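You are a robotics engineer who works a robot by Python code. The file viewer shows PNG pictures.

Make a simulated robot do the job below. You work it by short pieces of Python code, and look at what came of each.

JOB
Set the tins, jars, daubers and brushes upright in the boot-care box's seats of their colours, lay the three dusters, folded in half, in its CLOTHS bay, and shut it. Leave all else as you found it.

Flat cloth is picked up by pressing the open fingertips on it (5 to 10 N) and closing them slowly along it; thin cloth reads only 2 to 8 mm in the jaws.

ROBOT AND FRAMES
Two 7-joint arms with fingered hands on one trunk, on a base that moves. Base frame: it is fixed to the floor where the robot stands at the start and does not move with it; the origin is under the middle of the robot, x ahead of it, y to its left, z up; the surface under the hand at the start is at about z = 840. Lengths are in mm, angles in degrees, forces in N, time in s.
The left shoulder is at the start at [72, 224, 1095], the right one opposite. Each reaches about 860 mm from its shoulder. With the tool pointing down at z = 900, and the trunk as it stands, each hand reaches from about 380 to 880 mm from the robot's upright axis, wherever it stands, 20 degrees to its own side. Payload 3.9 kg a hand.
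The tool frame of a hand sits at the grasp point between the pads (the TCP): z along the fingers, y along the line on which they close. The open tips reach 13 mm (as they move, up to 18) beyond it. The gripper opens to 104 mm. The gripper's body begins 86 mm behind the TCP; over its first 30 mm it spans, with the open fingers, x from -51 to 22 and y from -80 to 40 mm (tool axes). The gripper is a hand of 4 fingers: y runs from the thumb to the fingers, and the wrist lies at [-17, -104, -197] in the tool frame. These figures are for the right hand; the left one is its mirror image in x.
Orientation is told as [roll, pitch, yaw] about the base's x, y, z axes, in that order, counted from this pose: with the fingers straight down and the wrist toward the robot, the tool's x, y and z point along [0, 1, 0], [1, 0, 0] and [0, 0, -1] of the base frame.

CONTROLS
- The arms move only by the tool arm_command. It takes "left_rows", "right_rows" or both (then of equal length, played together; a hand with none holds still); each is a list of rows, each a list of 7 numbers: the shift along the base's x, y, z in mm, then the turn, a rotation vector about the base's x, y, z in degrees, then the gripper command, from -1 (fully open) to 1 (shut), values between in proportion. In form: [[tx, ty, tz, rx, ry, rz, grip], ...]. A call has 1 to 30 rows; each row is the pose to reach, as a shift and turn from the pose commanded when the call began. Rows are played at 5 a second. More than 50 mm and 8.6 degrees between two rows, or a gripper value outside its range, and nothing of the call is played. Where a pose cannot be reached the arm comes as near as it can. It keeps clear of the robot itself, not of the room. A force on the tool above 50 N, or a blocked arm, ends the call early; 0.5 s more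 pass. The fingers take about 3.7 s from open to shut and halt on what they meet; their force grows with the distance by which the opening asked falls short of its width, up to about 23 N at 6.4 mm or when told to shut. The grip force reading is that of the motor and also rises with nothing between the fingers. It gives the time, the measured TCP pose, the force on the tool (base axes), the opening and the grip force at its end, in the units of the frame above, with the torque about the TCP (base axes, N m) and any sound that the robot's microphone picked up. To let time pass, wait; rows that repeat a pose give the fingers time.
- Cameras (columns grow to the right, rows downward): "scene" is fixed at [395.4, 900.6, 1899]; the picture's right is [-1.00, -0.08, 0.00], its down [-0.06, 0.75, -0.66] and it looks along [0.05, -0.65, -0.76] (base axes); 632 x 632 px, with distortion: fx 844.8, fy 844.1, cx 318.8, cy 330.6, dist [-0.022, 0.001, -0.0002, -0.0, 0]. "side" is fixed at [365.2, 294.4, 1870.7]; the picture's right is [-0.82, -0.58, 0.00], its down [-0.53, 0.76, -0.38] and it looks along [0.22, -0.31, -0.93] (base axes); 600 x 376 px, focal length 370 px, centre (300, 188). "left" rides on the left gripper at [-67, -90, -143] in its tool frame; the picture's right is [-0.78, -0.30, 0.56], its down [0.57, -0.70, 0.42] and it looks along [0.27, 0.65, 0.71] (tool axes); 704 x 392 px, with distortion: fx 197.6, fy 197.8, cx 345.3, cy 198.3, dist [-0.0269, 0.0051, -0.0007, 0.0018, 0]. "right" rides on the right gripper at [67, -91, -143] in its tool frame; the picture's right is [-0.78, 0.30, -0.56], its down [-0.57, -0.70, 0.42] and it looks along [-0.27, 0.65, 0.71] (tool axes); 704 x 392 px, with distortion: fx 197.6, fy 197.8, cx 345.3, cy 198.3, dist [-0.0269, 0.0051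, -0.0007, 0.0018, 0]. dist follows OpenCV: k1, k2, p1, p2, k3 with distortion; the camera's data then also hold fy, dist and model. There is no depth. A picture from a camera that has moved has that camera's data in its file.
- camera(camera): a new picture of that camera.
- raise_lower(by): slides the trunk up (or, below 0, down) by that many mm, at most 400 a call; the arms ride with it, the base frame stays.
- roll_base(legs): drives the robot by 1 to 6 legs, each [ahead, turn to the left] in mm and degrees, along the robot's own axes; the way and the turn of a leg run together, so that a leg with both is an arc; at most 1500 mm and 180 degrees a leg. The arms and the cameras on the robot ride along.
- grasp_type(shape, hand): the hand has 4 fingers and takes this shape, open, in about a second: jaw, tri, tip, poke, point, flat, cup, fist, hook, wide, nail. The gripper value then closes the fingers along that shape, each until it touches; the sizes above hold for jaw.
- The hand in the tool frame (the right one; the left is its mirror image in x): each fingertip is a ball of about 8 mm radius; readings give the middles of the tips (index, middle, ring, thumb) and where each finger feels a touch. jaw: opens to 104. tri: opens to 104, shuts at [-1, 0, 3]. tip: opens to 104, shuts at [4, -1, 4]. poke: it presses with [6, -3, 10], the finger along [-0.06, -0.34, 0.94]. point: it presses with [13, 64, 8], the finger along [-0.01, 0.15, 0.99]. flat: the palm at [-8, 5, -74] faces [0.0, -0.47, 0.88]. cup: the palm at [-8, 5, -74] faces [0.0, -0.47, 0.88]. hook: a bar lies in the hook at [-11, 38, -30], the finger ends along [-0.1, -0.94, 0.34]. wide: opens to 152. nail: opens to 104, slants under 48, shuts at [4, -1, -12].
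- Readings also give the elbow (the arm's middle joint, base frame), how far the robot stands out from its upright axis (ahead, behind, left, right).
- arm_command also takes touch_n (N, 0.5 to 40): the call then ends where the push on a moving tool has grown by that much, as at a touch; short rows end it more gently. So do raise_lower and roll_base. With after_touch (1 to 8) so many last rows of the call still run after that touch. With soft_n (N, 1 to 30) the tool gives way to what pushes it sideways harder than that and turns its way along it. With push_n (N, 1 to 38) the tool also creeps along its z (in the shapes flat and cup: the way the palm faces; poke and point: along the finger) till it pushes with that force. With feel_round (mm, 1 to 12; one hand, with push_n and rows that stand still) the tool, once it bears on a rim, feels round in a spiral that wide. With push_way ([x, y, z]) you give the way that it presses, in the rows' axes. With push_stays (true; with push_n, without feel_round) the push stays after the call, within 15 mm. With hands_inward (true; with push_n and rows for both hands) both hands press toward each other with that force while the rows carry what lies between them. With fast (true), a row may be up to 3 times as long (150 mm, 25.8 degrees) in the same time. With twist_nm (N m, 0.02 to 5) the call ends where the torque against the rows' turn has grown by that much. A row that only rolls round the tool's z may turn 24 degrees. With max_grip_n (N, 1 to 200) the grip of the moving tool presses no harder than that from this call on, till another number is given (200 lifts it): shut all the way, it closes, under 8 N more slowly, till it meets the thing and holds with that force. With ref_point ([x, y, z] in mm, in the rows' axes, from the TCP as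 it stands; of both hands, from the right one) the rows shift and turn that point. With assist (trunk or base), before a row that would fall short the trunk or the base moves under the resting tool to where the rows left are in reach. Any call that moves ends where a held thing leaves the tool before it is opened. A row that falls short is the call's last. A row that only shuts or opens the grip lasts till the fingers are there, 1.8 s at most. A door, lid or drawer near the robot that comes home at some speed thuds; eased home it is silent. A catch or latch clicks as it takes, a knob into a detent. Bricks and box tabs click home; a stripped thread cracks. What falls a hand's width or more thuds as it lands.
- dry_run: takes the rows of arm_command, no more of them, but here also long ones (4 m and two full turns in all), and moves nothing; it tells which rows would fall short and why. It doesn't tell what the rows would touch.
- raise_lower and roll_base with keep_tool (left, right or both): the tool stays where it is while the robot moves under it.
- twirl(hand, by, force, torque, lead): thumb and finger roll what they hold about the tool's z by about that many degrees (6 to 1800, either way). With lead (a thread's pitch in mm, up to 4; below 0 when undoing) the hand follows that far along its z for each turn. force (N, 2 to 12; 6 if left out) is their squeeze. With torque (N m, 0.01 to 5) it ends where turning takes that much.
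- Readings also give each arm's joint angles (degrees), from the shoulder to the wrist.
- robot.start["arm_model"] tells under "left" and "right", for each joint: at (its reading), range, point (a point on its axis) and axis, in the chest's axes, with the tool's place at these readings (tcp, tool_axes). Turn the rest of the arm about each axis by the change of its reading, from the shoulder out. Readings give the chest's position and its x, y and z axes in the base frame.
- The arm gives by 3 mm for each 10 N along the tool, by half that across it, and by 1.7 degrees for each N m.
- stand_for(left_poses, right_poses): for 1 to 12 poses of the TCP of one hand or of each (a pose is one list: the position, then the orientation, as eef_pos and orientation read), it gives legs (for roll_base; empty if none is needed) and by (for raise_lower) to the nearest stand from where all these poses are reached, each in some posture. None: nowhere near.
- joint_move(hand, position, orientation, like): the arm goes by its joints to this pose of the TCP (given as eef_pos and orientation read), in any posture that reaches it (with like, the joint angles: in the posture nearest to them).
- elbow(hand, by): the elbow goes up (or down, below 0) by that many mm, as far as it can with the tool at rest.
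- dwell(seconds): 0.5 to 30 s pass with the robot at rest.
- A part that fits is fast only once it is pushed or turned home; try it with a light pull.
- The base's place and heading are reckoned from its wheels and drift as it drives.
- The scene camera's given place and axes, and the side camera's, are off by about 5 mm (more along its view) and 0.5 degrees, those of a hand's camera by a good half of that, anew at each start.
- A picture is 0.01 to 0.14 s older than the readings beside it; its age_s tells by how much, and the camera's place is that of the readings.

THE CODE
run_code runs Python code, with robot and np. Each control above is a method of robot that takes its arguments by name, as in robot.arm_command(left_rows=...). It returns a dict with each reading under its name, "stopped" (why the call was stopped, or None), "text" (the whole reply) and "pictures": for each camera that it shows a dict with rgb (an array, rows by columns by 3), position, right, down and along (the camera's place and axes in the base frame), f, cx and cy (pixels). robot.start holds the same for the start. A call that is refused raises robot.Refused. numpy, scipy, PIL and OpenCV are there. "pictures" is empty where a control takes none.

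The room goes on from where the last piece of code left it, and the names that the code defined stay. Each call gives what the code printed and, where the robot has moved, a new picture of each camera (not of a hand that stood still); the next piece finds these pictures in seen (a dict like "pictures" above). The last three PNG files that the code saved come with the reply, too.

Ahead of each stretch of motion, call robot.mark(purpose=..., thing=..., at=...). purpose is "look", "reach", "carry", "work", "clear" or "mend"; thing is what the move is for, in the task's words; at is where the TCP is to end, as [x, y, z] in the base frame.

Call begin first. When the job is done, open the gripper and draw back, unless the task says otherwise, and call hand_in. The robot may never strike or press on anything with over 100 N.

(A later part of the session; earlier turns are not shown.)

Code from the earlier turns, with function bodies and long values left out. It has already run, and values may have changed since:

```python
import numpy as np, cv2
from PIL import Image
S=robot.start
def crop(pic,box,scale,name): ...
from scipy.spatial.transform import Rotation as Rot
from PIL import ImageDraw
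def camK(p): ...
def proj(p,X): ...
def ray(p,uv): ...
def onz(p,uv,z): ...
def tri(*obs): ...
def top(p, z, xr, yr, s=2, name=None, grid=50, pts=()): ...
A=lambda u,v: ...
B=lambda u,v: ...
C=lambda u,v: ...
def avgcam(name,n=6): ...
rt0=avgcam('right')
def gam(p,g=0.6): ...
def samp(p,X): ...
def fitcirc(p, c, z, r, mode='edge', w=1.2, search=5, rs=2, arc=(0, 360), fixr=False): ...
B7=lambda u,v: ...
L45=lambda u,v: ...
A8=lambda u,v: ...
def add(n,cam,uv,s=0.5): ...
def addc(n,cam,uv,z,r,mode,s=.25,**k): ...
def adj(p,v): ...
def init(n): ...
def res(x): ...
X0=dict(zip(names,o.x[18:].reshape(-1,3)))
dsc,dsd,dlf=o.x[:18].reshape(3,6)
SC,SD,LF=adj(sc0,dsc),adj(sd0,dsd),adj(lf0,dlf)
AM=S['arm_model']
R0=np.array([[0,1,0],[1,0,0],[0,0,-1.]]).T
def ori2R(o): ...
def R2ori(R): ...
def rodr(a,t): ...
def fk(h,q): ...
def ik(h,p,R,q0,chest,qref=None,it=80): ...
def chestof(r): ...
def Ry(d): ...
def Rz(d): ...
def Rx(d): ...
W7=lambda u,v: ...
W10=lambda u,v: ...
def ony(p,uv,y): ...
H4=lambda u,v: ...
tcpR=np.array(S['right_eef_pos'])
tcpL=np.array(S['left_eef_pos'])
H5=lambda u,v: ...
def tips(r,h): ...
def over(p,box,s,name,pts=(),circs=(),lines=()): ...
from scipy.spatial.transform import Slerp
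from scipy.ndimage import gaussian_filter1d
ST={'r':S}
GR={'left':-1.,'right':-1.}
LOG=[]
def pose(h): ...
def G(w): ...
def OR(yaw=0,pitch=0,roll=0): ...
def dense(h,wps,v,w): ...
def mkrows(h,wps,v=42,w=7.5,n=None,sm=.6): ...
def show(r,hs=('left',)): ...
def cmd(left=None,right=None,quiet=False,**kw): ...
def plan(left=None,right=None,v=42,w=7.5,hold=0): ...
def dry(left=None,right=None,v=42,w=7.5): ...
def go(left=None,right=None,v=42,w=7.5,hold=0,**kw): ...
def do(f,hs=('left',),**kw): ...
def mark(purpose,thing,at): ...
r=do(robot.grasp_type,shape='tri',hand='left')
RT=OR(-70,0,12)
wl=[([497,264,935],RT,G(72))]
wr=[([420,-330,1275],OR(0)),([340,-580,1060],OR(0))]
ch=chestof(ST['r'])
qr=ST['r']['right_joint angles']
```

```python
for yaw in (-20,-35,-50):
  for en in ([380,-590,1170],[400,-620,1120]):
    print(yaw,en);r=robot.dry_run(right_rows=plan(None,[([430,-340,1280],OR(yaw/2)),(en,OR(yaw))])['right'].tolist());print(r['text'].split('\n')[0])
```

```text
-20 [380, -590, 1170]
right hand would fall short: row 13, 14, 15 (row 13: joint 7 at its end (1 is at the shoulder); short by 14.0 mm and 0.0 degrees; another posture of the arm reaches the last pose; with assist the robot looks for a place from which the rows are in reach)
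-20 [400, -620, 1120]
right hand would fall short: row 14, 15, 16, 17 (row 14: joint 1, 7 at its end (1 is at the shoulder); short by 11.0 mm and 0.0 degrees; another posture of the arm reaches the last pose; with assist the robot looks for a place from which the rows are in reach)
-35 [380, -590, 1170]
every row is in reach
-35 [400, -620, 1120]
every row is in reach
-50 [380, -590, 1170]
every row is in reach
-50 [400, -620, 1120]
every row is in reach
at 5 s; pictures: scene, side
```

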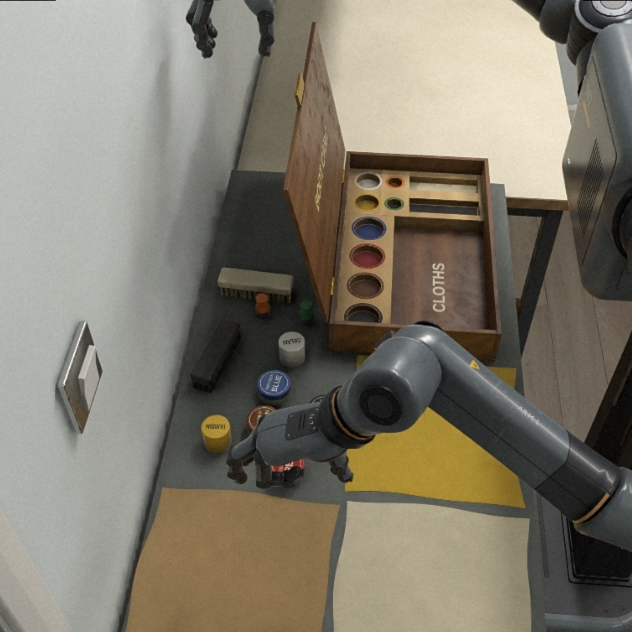

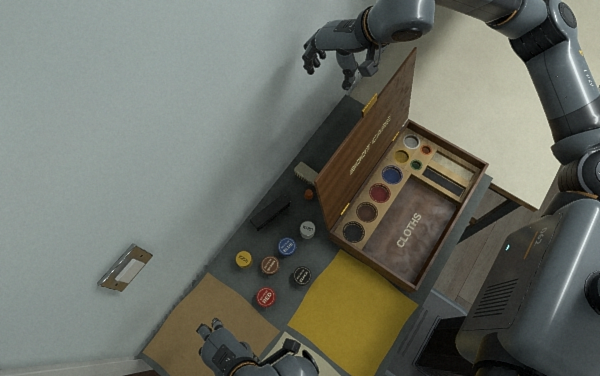

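```python
RT=OR(-60,0,10)
mark('reach','red tin',[497,264,920])
go([([497,264,920],RT,G(72))],[([430,-340,1280],OR(-20)),([390,-610,1150],OR(-42))])
print(ST['r']['left_fingertips'],ST['r']['left_joint angles'],ST['r']['right_joint angles'])
Rl0=ori2R(S['left_orientation'])
CAL={'left':np.r_[Rl0.T@dlf[:3],Rl0.T@dlf[3:]],'right':np.zeros(6)}
VIEWS=[]
def hcam(h='left',n=3,keep=True):
    p=avgcam(h,n);t,R=pose(h);p['tcp']=t;p['R']=R;p['tips']=tips(ST['r'],h);p['h']=h
    if keep:VIEWS.append(p)
    return cal(p)
def cal(p):
    c=CAL[p['h']];q=adj(p,np.r_[p['R']@c[:3],p['R']@c[3:]]);return q
p=hcam()
for n in ('red','brown','blue','black'):
    print(n,X0[n],fitcirc(p,X0[n],866,20.8,'ridge',w=1,search=5)[::2])
over(gam(p),(230,100,600,390),3.5,'a.png',p['tips'],[(X0[n],20.8) for n in ('red','brown','blue','black','cream','dubbin')])
```

```text
STOPPED: stopped in row 5 (right hand): the arm was blocked (forearm on something outside); the commanded pose is now the measured one
left t 6.6 pos [474.6, 369.7, 1030.7] ori [1.1, -0.6, -6.7] F [0.1, 0.0, 0.1] T [0.01, 0.03, 0.0] w 92.6 gf 0.0 elb [47.1, 470.9, 1112.1]
right t 6.6 pos [550.1, -193.1, 1274.5] ori [-0.1, -0.2, -5.7] F [0.0, 0.0, 0.3] T [0.0, 0.03, 0.0] w 61.3 gf 0.0 elb [251.0, -451.0, 1341.2]
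[[-11.7, 55.5, 4.0], [11.0, 56.5, 3.6], [30.5, -6.7, -53.9], [-0.3, -56.5, 1.5]] [-12.5, 57.2, 11.3, 133.2, 49.8, -74.5, 20.8] [78.2, 77.7, -42.1, 102.5, -102.4, 91.5, -133.5]
red [497.3 263.8 866.1] (array([497.8, 265.8,  20.9]), np.float64(9.570185661315918))
brown [538.8 190.7 866.1] (array([538.8, 193.3,  20.8]), np.float64(8.981002807617188))
blue [531.3 122.2 866.1] (array([531.4, 125.2,  20.8]), np.float64(8.831368446350098))
black [449.7 163.  866.1] (array([450.3, 165.7,  20.8]), np.float64(11.363544464111328))
at 7 s; pictures: scene, right, left, side, a.png
```

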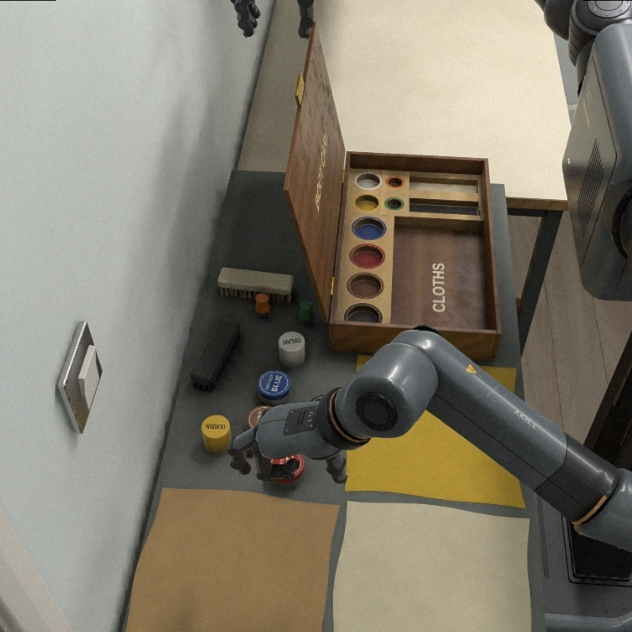

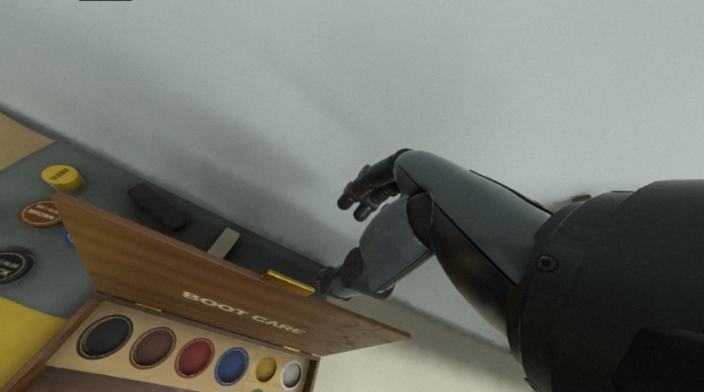

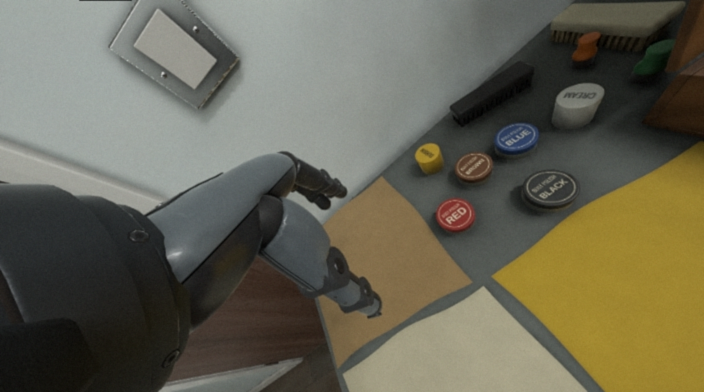

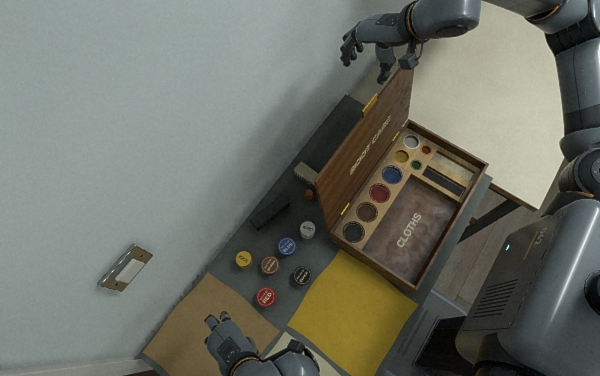

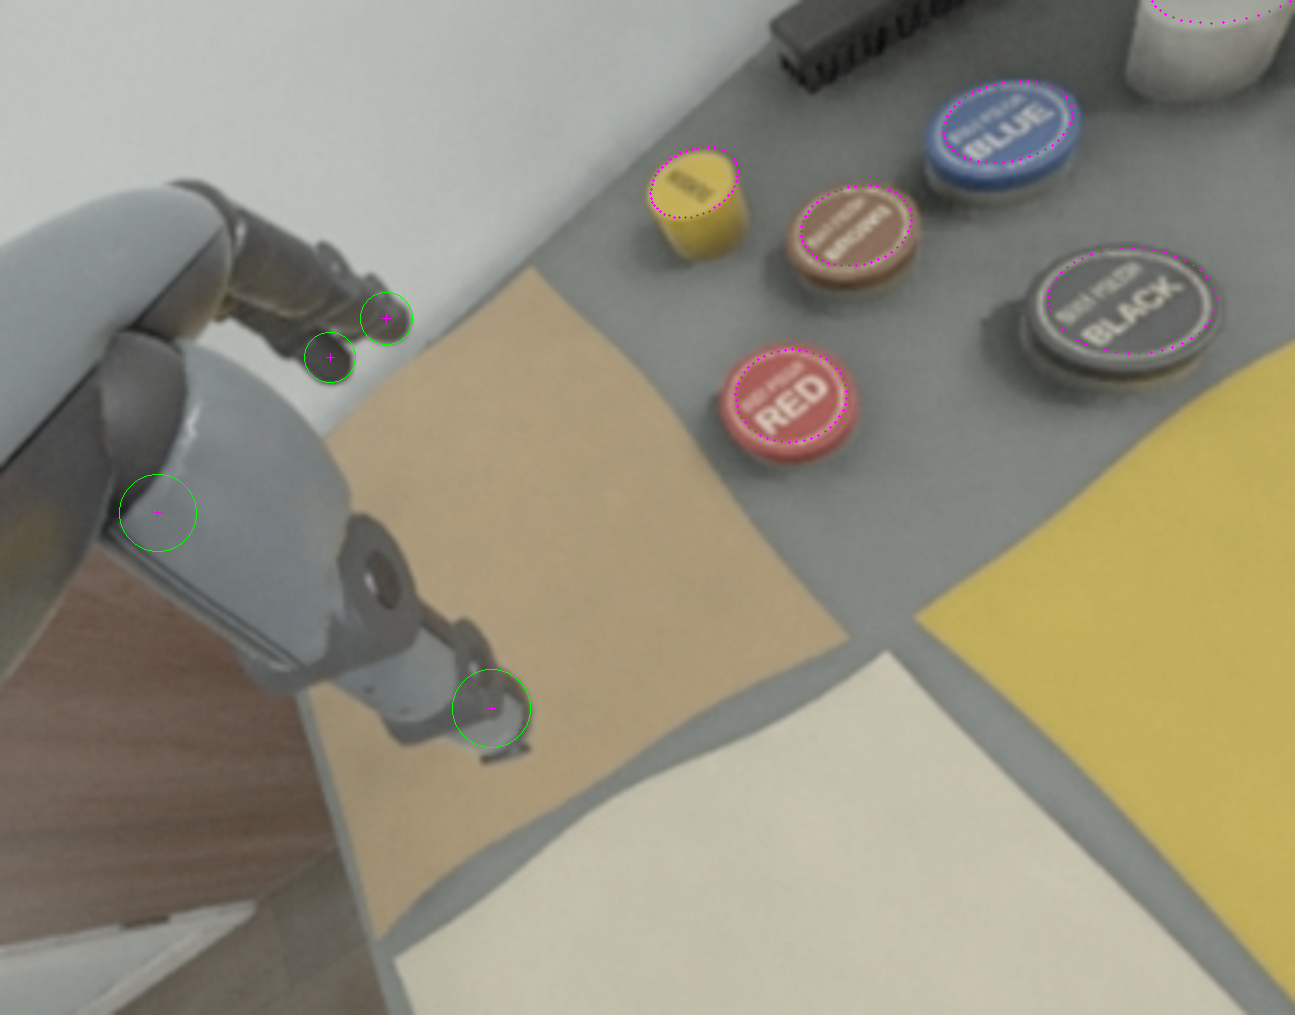

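```python
r=ST['r'];print(r['text'])
t,R,pts,_=fk('right',r['right_joint angles']);print(pts+chestof(r)[0])
pr=hcam('right');crop(gam(pr,.5),(450,120,704,392),4,'a.png')
psd=avgcam('side');crop(gam(psd,.7),(320,0,600,150),5,'b.png')
crop(gam(pr,.6),(0,0,704,392),2,'c.png')
print(proj(SD,pts+chestof(r)[0]))
print(ray(pr,(582,198)))
```

```text
time: 6.6
left_eef_pos: [474.6, 369.7, 1030.7]
left_orientation: [1.1, -0.6, -6.7]
left_contact_force: [0.1, 0.0, 0.1]
left_wrist_torque: [0.01, 0.03, 0.0]
left_grip_width: 92.6
left_finger_force: 0.0
left_shape: tri
left_fingertips: [[-11.7, 55.5, 4.0], [11.0, 56.5, 3.6], [30.5, -6.7, -53.9], [-0.3, -56.5, 1.5]]
left_joint angles: [-12.5, 57.2, 11.3, 133.2, 49.8, -74.5, 20.8]
left_elbow: [47.1, 470.9, 1112.1]
right_eef_pos: [550.1, -193.1, 1274.5]
right_orientation: [-0.1, -0.2, -5.7]
right_contact_force: [0.0, 0.0, 0.3]
right_wrist_torque: [0.0, 0.03, 0.0]
right_grip_width: 61.3
right_finger_force: 0.0
right_shape: jaw
right_fingertips: [[9.6, 38.0, 3.8], [-11.2, 38.6, 3.8], [-33.5, 37.9, -1.5], [0.3, -39.5, 2.8]]
right_joint angles: [78.2, 77.7, -42.1, 102.5, -102.4, 91.5, -133.5]
right_elbow: [251.0, -451.0, 1341.2]
left joints allow a turn about the tool's z of: [210.0, -70.0]
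right joints allow a turn about the tool's z of: [120.0, -30.0]
the right forearm leant on something, up to 34 N
trunk travel left (down, up): [-718.0, 222.0]
robot x, y, heading: [-3.2, -0.3, 0.0]
stands out: [620.0, 240.0, 550.0, 520.0]
chest position: [0.4, 1.7, 1264.9]
chest axes: [[1.0, 0.0, -0.0002], [0.0, 1.0, -0.0005], [0.0002, 0.0005, 1.0]]
stops so far: 1
stopped in row 5 (right hand): the arm was blocked (forearm on something outside); the commanded pose is now the measured one
[[  70.2 -151.9 1265. ]
 [  90.3 -216.6 1280.5]
 [ 132.1 -291.4 1294.5]
 [ 251.1 -450.9 1341.5]
 [ 335.4 -399.7 1396.9]
 [ 443.7 -199.  1470.8]
 [ 476.8 -202.5 1427.1]]
[[587.9 216.8]
 [595.4 179.1]
 [592.  132.8]
 [576.4  28.5]
 [541.4   1. ]
 [450.2   9.1]
 [422.1  21.4]]
(array([ 466.1, -116.6, 1417.3]), array([ 0.6, -0.8, -0. ]))
at 7 s; pictures: a.png, b.png, c.png
```

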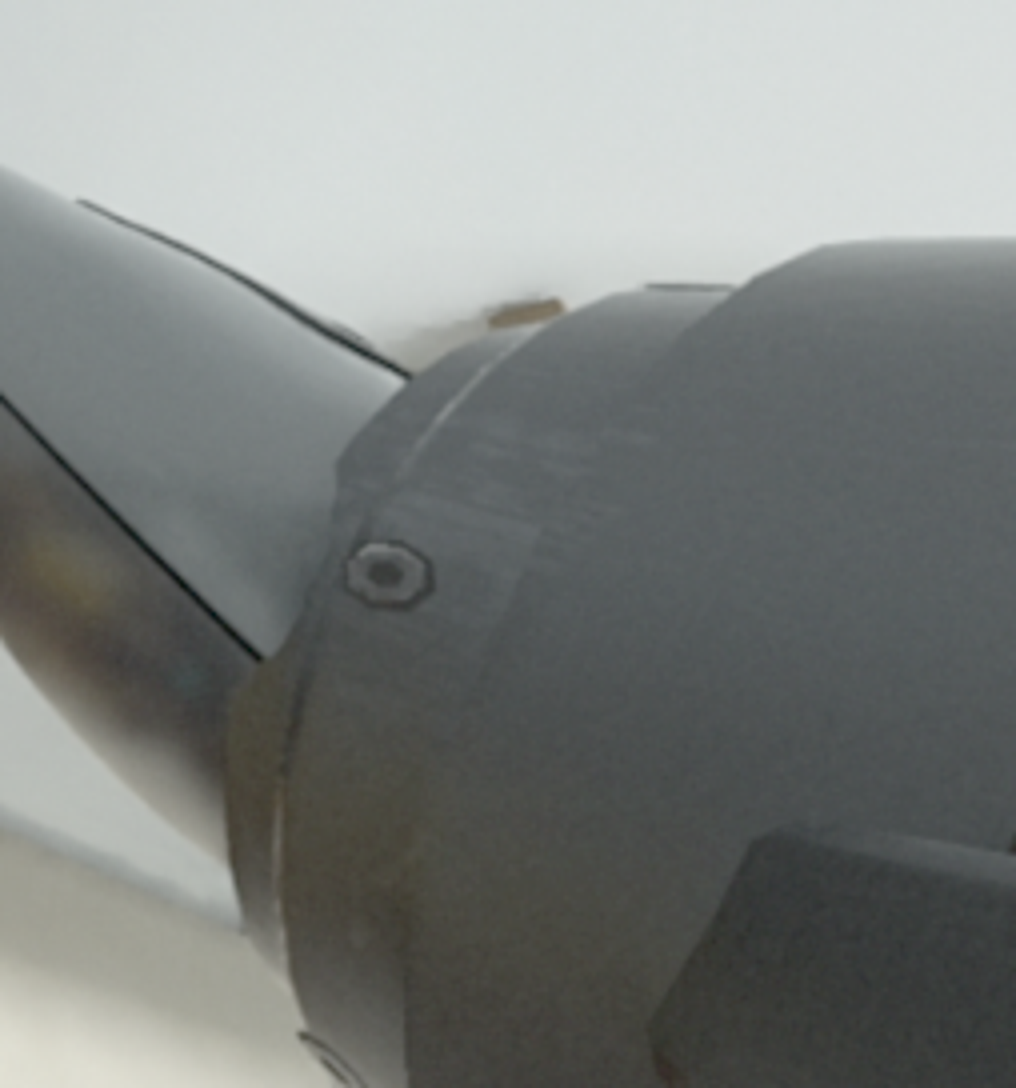

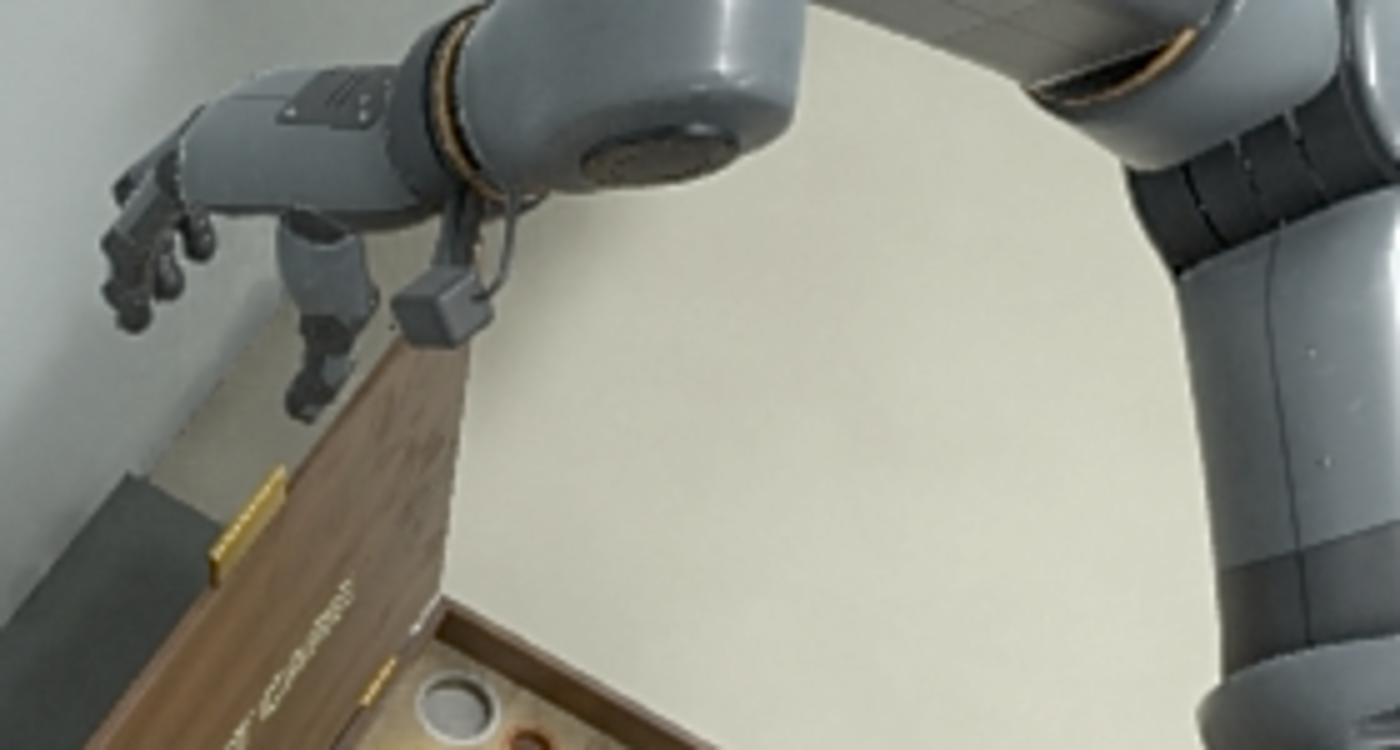

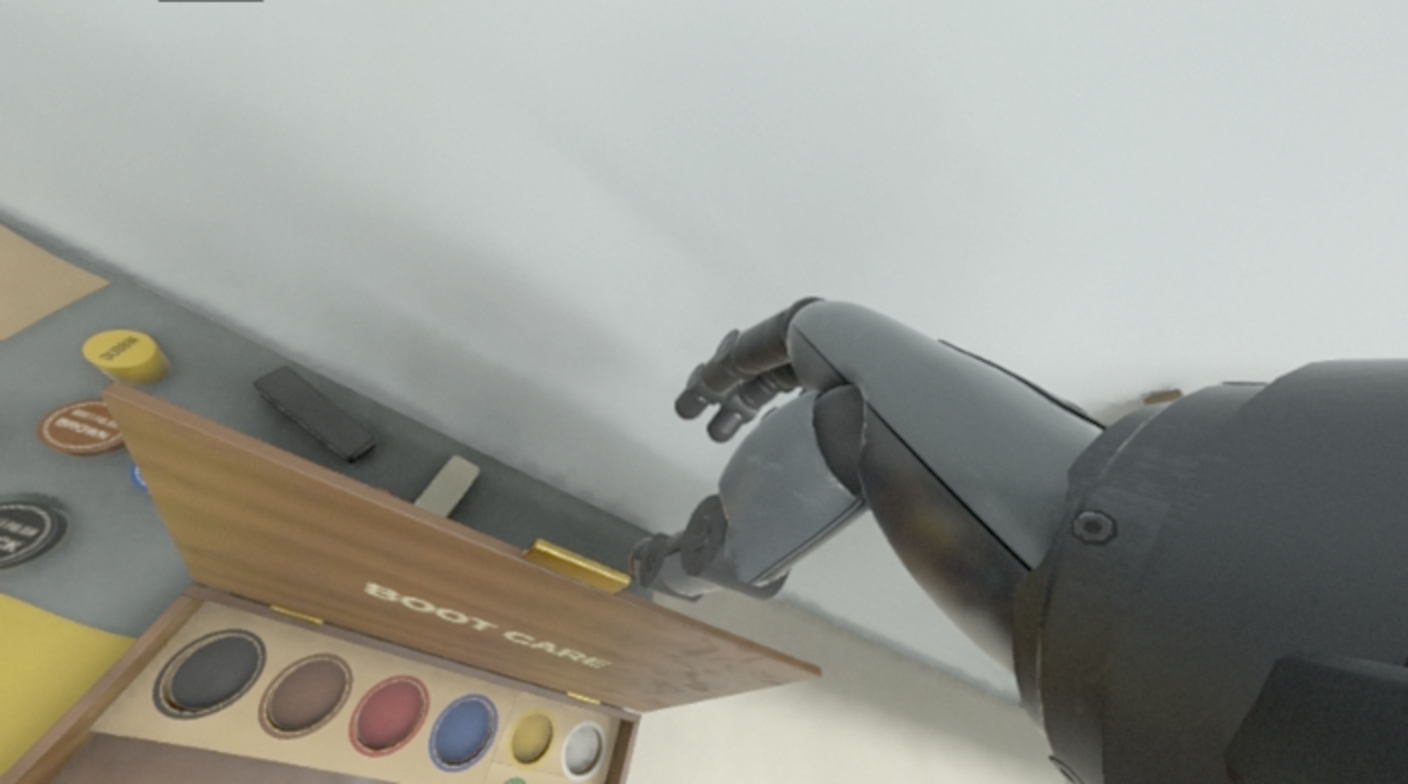

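```python
def boxd(p,lo,hi):return np.linalg.norm(np.maximum(0,np.maximum(np.array(lo)-p,p-np.array(hi))),axis=-1)
def ikstep(h,p,R,q,ch,k=1.0):
    rg=np.array(AM[h]['range']);mid=rg.mean(1);half=(rg[:,1]-rg[:,0])/2;q=np.array(q,float)
    cp,cR=ch;p=cR.T@(p-cp);R=cR.T@R
    for it in range(8):
        t,Rc,pts,axs=fk(h,q);e=np.r_[p-t,200*Rot.from_matrix(R@Rc.T).as_rotvec()]
        J=np.vstack([np.cross(axs,t-pts).T,200*axs.T]);Ji=J.T@np.linalg.inv(J@J.T+np.eye(6)*50);u=(q-mid)/half
        q=np.clip(q+np.degrees(Ji@e)+((np.eye(7)-Ji@J)@(-k*u**5) if it<4 else 0),rg[:,0]+1,rg[:,1]-1)
    return q,np.linalg.norm(e),pts@cR.T+cp
def sim(h,wps,k=2,every=2):
    rows=mkrows(h,wps);p0,R0_=pose(h);q=ST['r'][h+'_joint angles'];ch=chestof(ST['r'])
    for i,w in enumerate(rows):
        q,e,pts=ikstep(h,p0+w[:3],Rot.from_rotvec(w[3:6],degrees=True).as_matrix()@R0_,q,ch,k)
        arm=np.vstack([np.linspace(pts[3],pts[4],4),np.linspace(pts[4],pts[5],8)])
        if i%every==0 or i==len(rows)-1:print(i,(p0+w[:3]).round(),q.round(),round(e,1),'elb',pts[3].round(),'wr',pts[5].round(),'shelf',boxd(arm,[375,-2000,1340],[700,-420,1700]).min().round())
wr=[([420,-140,1265],OR(-5)),([370,-250,1110],OR(-20)),([370,-570,1030],OR(-42))]
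sim('right',wr);dry(None,wr)
```

```text
0 [ 541. -189. 1274.] [  79.   79.  -43.  104. -101.   91. -132.] 0.0 elb [ 247. -453. 1344.] wr [ 435. -195. 1470.] shelf 49.0
2 [ 474. -162. 1269.] [  80.   83.  -41.  117.  -96.   94. -122.] 0.0 elb [ 228. -461. 1355.] wr [ 368. -169. 1465.] shelf 81.0
4 [ 415. -156. 1243.] [  79.   90.  -40.  130.  -92.   93. -113.] 0.0 elb [ 197. -474. 1363.] wr [ 309. -160. 1440.] shelf 118.0
6 [ 392. -201. 1179.] [  68.  107.  -40.  141.  -93.   80. -109.] 0.0 elb [ 115. -490. 1376.] wr [ 287. -193. 1375.] shelf 167.0
8 [ 373. -251. 1117.] [  58.  125.  -45.  143.  -97.   64. -105.] 41.8 elb [  42. -472. 1408.] wr [ 288. -249. 1328.] shelf 176.0
10 [ 370. -327. 1091.] [  53.  138.  -56.  143. -100.   48. -111.] 21.9 elb [  -5. -441. 1436.] wr [ 276. -308. 1293.] shelf 156.0
12 [ 370. -409. 1070.] [  49.  142.  -67.  137. -101.   39. -117.] 0.0 elb [ -15. -431. 1444.] wr [ 272. -369. 1267.] shelf 136.0
14 [ 370. -490. 1050.] [  46.  140.  -74.  126. -100.   32. -122.] 0.0 elb [  -6. -437. 1441.] wr [ 276. -441. 1247.] shelf 136.0
16 [ 370. -561. 1032.] [  44.  136.  -79.  114.  -96.   27. -128.] 0.0 elb [  10. -450. 1431.] wr [ 280. -504. 1229.] shelf 146.0
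17 [ 370. -570. 1030.] [  44.  135.  -80.  113.  -95.   26. -129.] 0.0 elb [  12. -452. 1429.] wr [ 281. -513. 1227.] shelf 147.0
18 rows: every row is in reach
right fingertips at the last pose, as now bent (base frame): [[405.0, -588.0, 1027.0], [391.0, -603.0, 1027.0], [376.0, -620.0, 1031.0], [341.0, -544.0, 1028.0]]
at 7 s; pictures: scene, side
```

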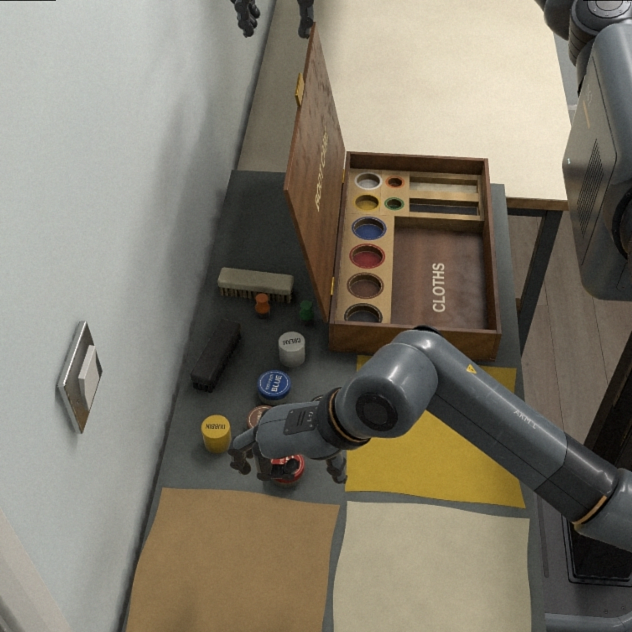

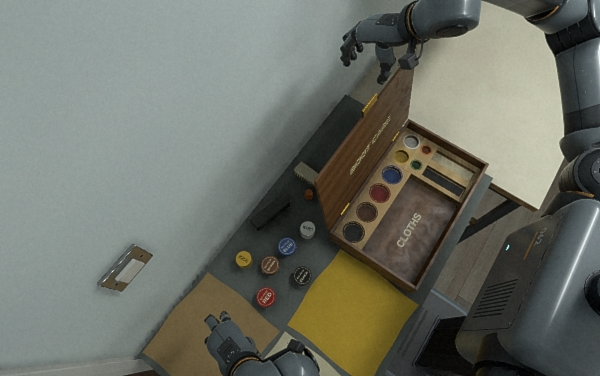

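```python
wr=[([425,-130,1265],OR(-5)),([390,-230,1110],OR(-20)),([370,-590,1020],OR(-42))]
dry([([497,265,915],RT,G(72))],wr,v=32)
mark('reach','red tin',[497,265,915])
go([([497,265,915],RT,G(72))],wr,v=32)
print(ST['r']['left_fingertips'],ST['r']['left_joint angles'],ST['r']['right_joint angles'])
p=hcam()
for n in ('red','brown','blue','black'):
    print(n,X0[n],fitcirc(p,X0[n],866,20.8,'ridge',w=1,search=5)[::2])
over(gam(p),(230,60,600,350),3.5,'a.png',p['tips'],[(X0[n],20.8) for n in ('red','brown','blue','black','cream','dubbin')])
```

```text
24 rows: every row is in reach
left fingertips at the last pose, as now bent (base frame): [[515.0, 212.0, 910.0], [535.0, 222.0, 914.0], [510.0, 281.0, 974.0], [468.0, 313.0, 914.0]]
right fingertips at the last pose, as now bent (base frame): [[405.0, -608.0, 1017.0], [391.0, -623.0, 1017.0], [376.0, -640.0, 1021.0], [341.0, -564.0, 1018.0]]
left t 12.0 pos [496.7, 264.5, 915.7] ori [9.9, -0.1, -59.6] F [0.0, 0.3, -0.1] T [-0.06, 0.0, -0.01] w 71.3 gf 0.1 elb [97.8, 467.2, 1107.1]
right t 12.0 pos [370.2, -590.4, 1020.7] ori [0.1, 0.0, -42.0] F [-0.3, -0.1, 0.3] T [0.02, -0.02, 0.03] w 61.3 gf 0.0 elb [34.2, -451.0, 1439.0]
[[-10.8, 43.0, 3.9], [10.8, 43.8, 4.5], [30.5, -6.7, -53.9], [0.5, -45.5, 2.7]] [-0.3, 58.3, -14.4, 121.7, 65.1, -58.2, -31.2] [30.6, 134.3, -73.4, 108.6, -86.9, 19.3, -134.1]
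red [497.3 263.8 866.1] (array([501.1, 266.4,  21. ]), np.float64(11.324102401733398))
brown [538.8 190.7 866.1] (array([542.2, 193.5,  21. ]), np.float64(6.2872467041015625))
blue [531.3 122.2 866.1] (array([534. , 125.8,  20.7]), np.float64(7.85654354095459))
black [449.7 163.  866.1] (array([453. , 166.2,  20.7]), np.float64(10.78830337524414))
at 12 s; pictures: scene, right, left, side, a.png
```

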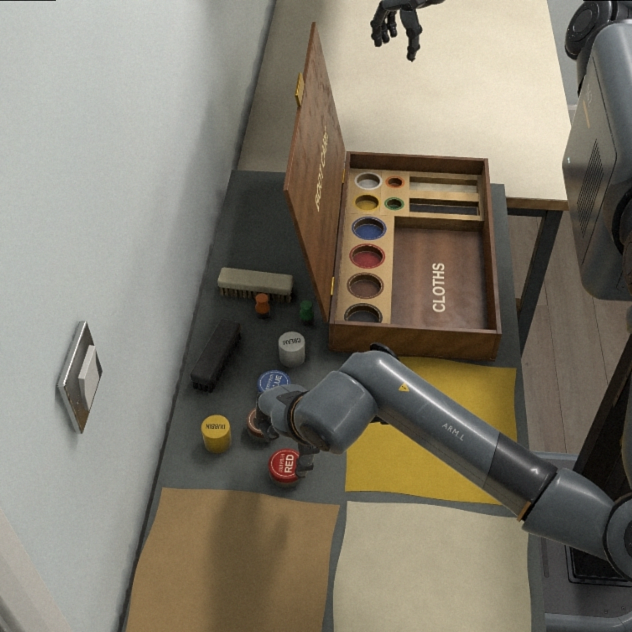

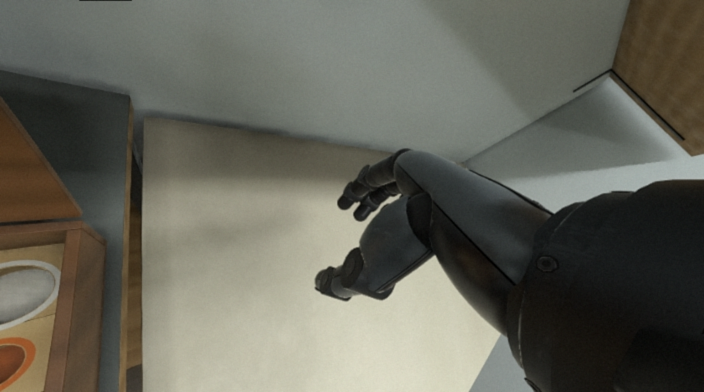

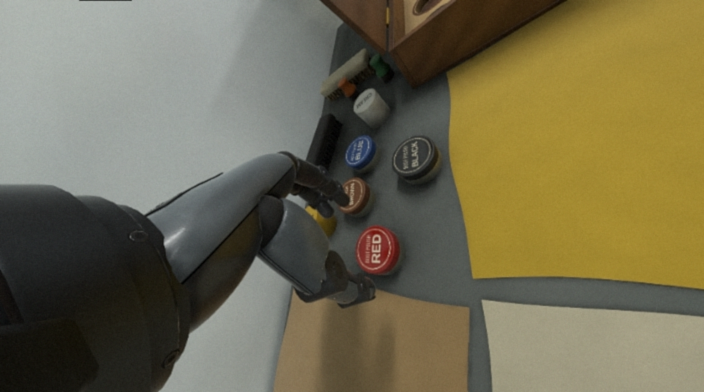

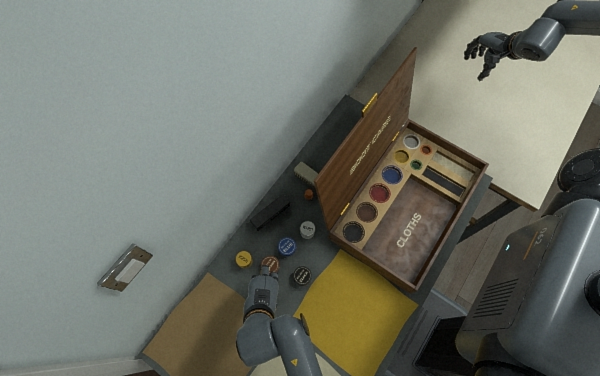

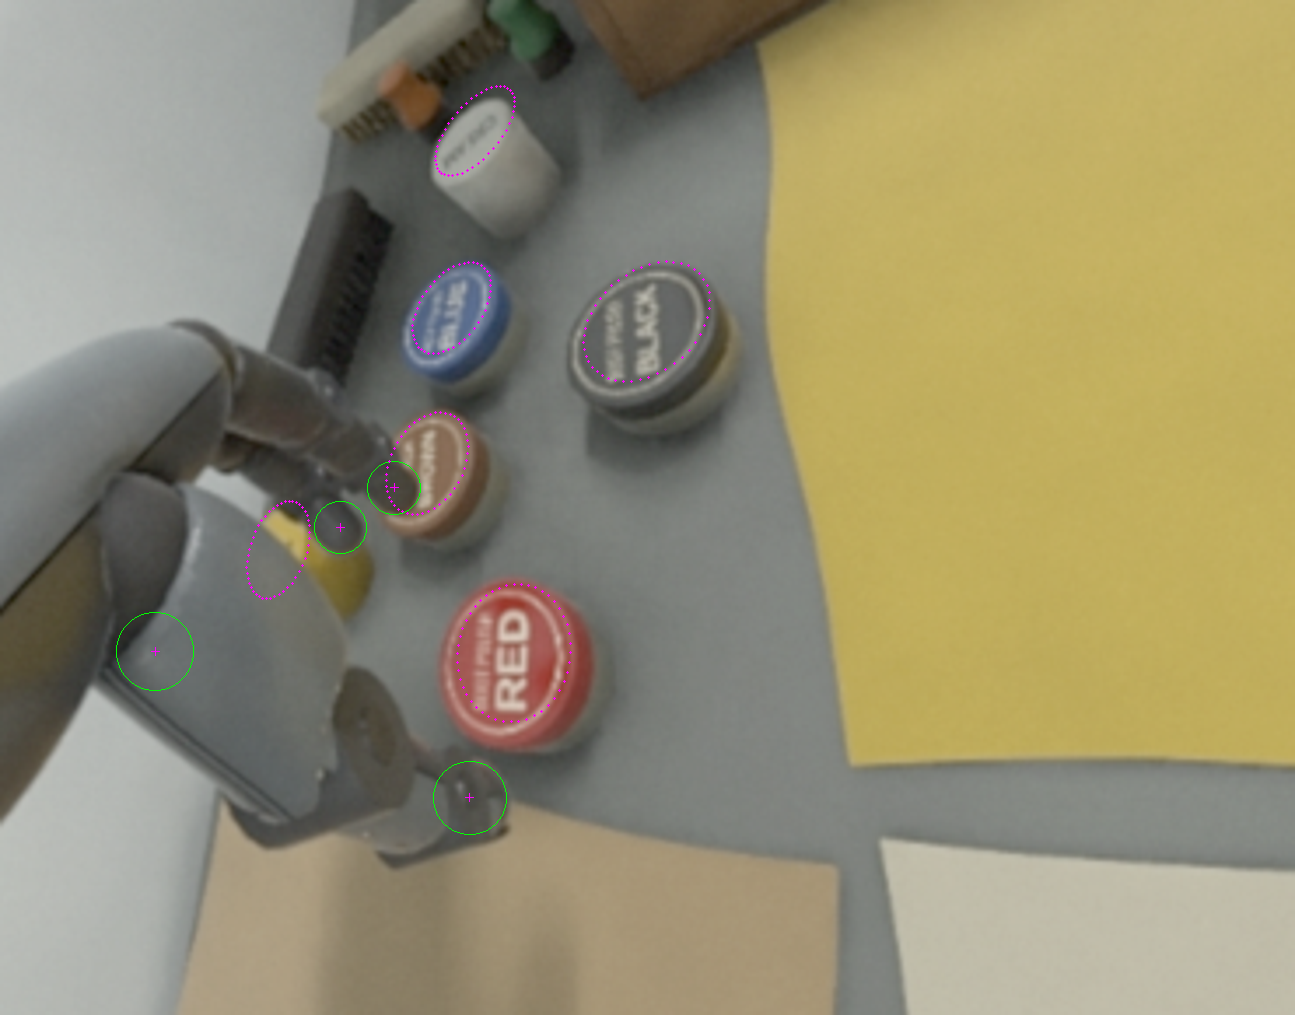

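```python
def grip(h,g,n=5,**kw):
    return cmd(**{h:[[0,0,0,0,0,0,g]]*n},**kw)
def down_grip(tgt,R,g=1.,hold=6,v=25,force=12,h='left'):
    rows=mkrows(h,[(tgt,R)],v=v);last=rows[-1].copy();last[6]=g
    r=cmd(**{h:np.vstack([rows,rows[-1:],[last]*hold])},max_grip_n=force);print(r[h+'_fingertips']);return r
mark('reach','red tin',[501,266,863])
down_grip(np.array([501.1,266.4,859])-3.7*RT[:,2],RT,hold=3)
p=hcam()
c,px,f=fitcirc(p,[501,266.4],866,20.8,'ridge',w=1,search=4,arc=(100,330));print(c,f)
for n in ('blue','black'):print(n,X0[n],fitcirc(p,X0[n]+[3,3,0],866,20.8,'ridge',w=1,search=5)[::2])
over(gam(p),(270,150,450,320),6,'a.png',p['tips'],[([*c[:2],866],c[2])])
```

```text
left t 15.7 pos [500.6, 266.2, 862.3] ori [10.0, 0.3, -60.1] F [0.0, -0.2, 0.6] T [0.04, 0.01, 0.01] w 41.9 gf 11.8 elb [100.1, 455.0, 1090.9]
    left_mean force: [-0.04, -0.02, 0.21]
    left_touch: [[-8.4, 25.3, 4.2], [8.8, 22.7, 4.1], -, [0.1, -25.6, 2.7]]
    right_mean force: [-0.26, -0.04, 0.36]
[[-9.7, 29.3, 3.6], [10.7, 27.9, 3.8], [30.6, -6.1, -61.7], [-0.3, -31.0, 3.6]]
[501.4 266.   20.8] 11.670604705810547
blue [531.3 122.2 866.1] (array([533.7, 125.9,  20.8]), np.float64(7.927327632904053))
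black [449.7 163.  866.1] (array([453.1, 166. ,  20.7]), np.float64(11.698911666870117))
at 16 s; pictures: scene, left, side, a.png
```

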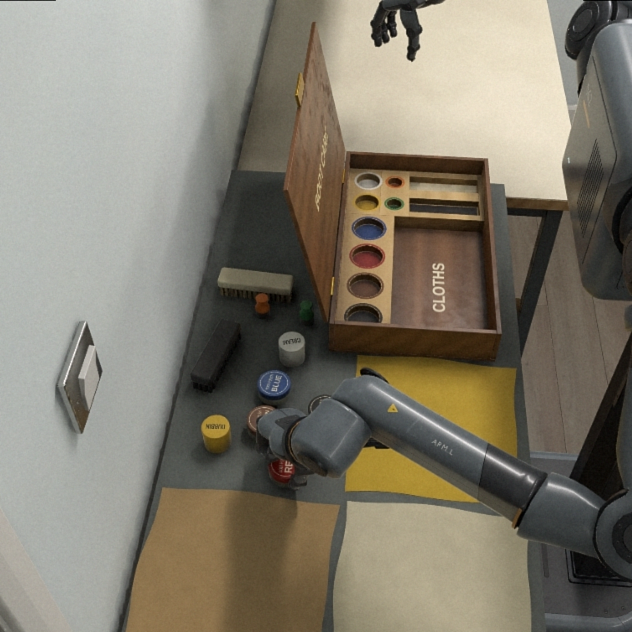

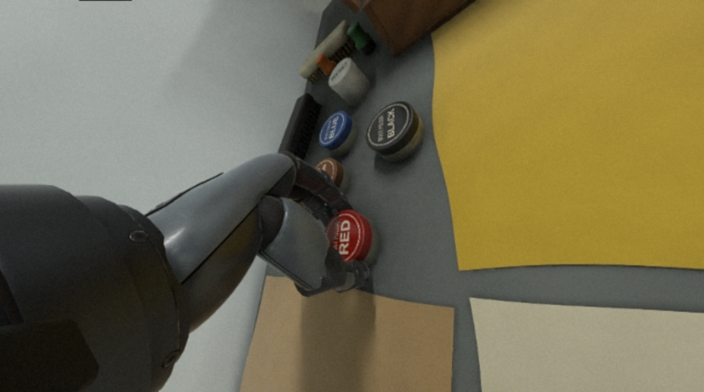

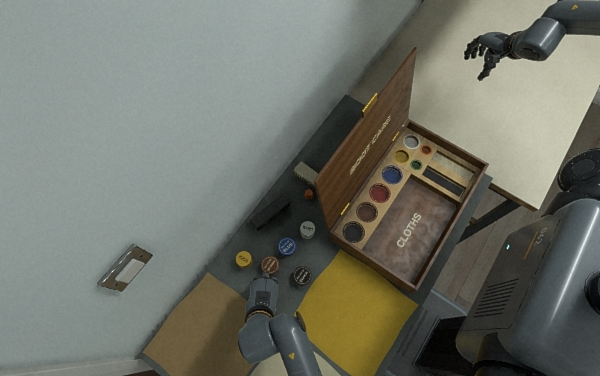

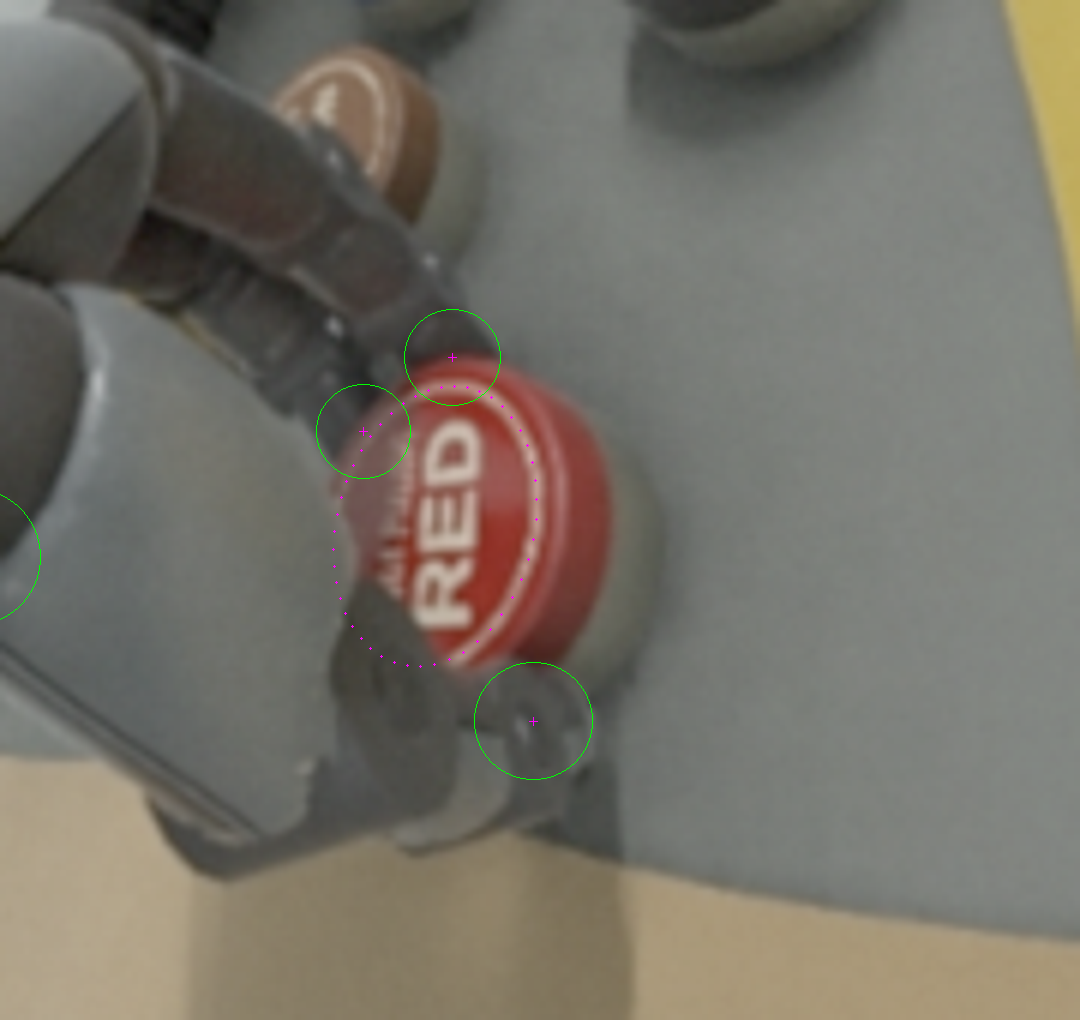

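```python
HELD={}
def sethold(top_c,height,r):
    t,R=pose('left');HELD.update(top=R.T@(np.array(top_c)-t),up=R.T@[0,0,1.],h=height,r=r,Rp=R,tips=np.array(ST['r']['left_fingertips']))
    print('in hand top',HELD['top'])
def tcp_for(xy,zbot,R):return np.array([xy[0],xy[1],zbot])+HELD['h']*(R@HELD['up'])-R@HELD['top']
def Rplace(yaw):
    R=HELD['Rp'];y0=R2ori(R)[2];return Rz(yaw-y0)@R
SEAT={n[2:]:X0[n].copy() for n in X0 if n[:2]=='s_'}
sethold([*c[:2],866],26,24.5)
Rp=Rplace(-80);t0=pose('left')[0];tg=tcp_for(SEAT['red'][:2]+[0,2],892,Rp)
wl=[(t0+[0,0,50],None),([440,170,965],Rplace(-66)),([390,40,970],Rplace(-74)),(tg+[-8,20,45],Rp),(tg,Rp,None,25)]
dry(wl);mark('carry','red tin',tg);go(wl)
print(ST['r']['left_fingertips'],ST['r']['left_joint angles'])
p=hcam();t,R=pose('left');tc=t+R@HELD['top'];print('top',tc,'up',(R@HELD['up']*100))
c,px,f=fitcirc(p,tc,tc[2],20.8,'ridge',w=1,search=4,arc=(90,310));print(c,f)
over(gam(p),(270,90,520,360),4.5,'a.png',[],[([*c[:2],tc[2]],c[2])]+[(SEAT[n],r) for n,r in(('red',31),('blue',31),('brown',31),('black',31),('yel',21.5),('gr',13),('or',13),('white',21.5))])
top(gam(p),873.6,(320,460),(-400,20),3,'b.png',grid=20,pts=[(*SEAT[n][:2],r) for n,r in(('red',31),('blue',31),('brown',31),('black',31),('yel',21.5),('gr',13),('or',13),('white',21.5))])
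```

```text
in hand top [ 1.2  0.6 -3.5]
16 rows: every row is in reach
left fingertips at the last pose, as now bent (base frame): [[397.0, -188.0, 909.0], [417.0, -183.0, 912.0], [418.0, -148.0, 981.0], [396.0, -126.0, 912.0]]
left t 19.4 pos [400.9, -157.5, 913.8] ori [9.9, 0.1, -79.9] F [0.0, -0.1, -0.3] T [0.02, -0.01, 0.01] w 41.8 gf 11.9 elb [241.9, 259.0, 1029.1]
    left_touch: [[-8.8, 25.0, 3.7], [7.9, 23.5, 3.7], -, [-0.6, -24.2, 3.6]]
[[-9.7, 29.3, 3.6], [10.7, 27.9, 3.8], [30.3, -3.6, -64.3], [-1.3, -30.7, 2.6]] [31.4, 15.2, -64.5, 111.6, 26.3, -69.3, -1.0]
top [ 401.6 -158.   917.5] up [  0.1   0.4 100. ]
[ 401.2 -157.6   21. ] 11.42773151397705
at 19 s; pictures: scene, left, side, a.png, b.png
```

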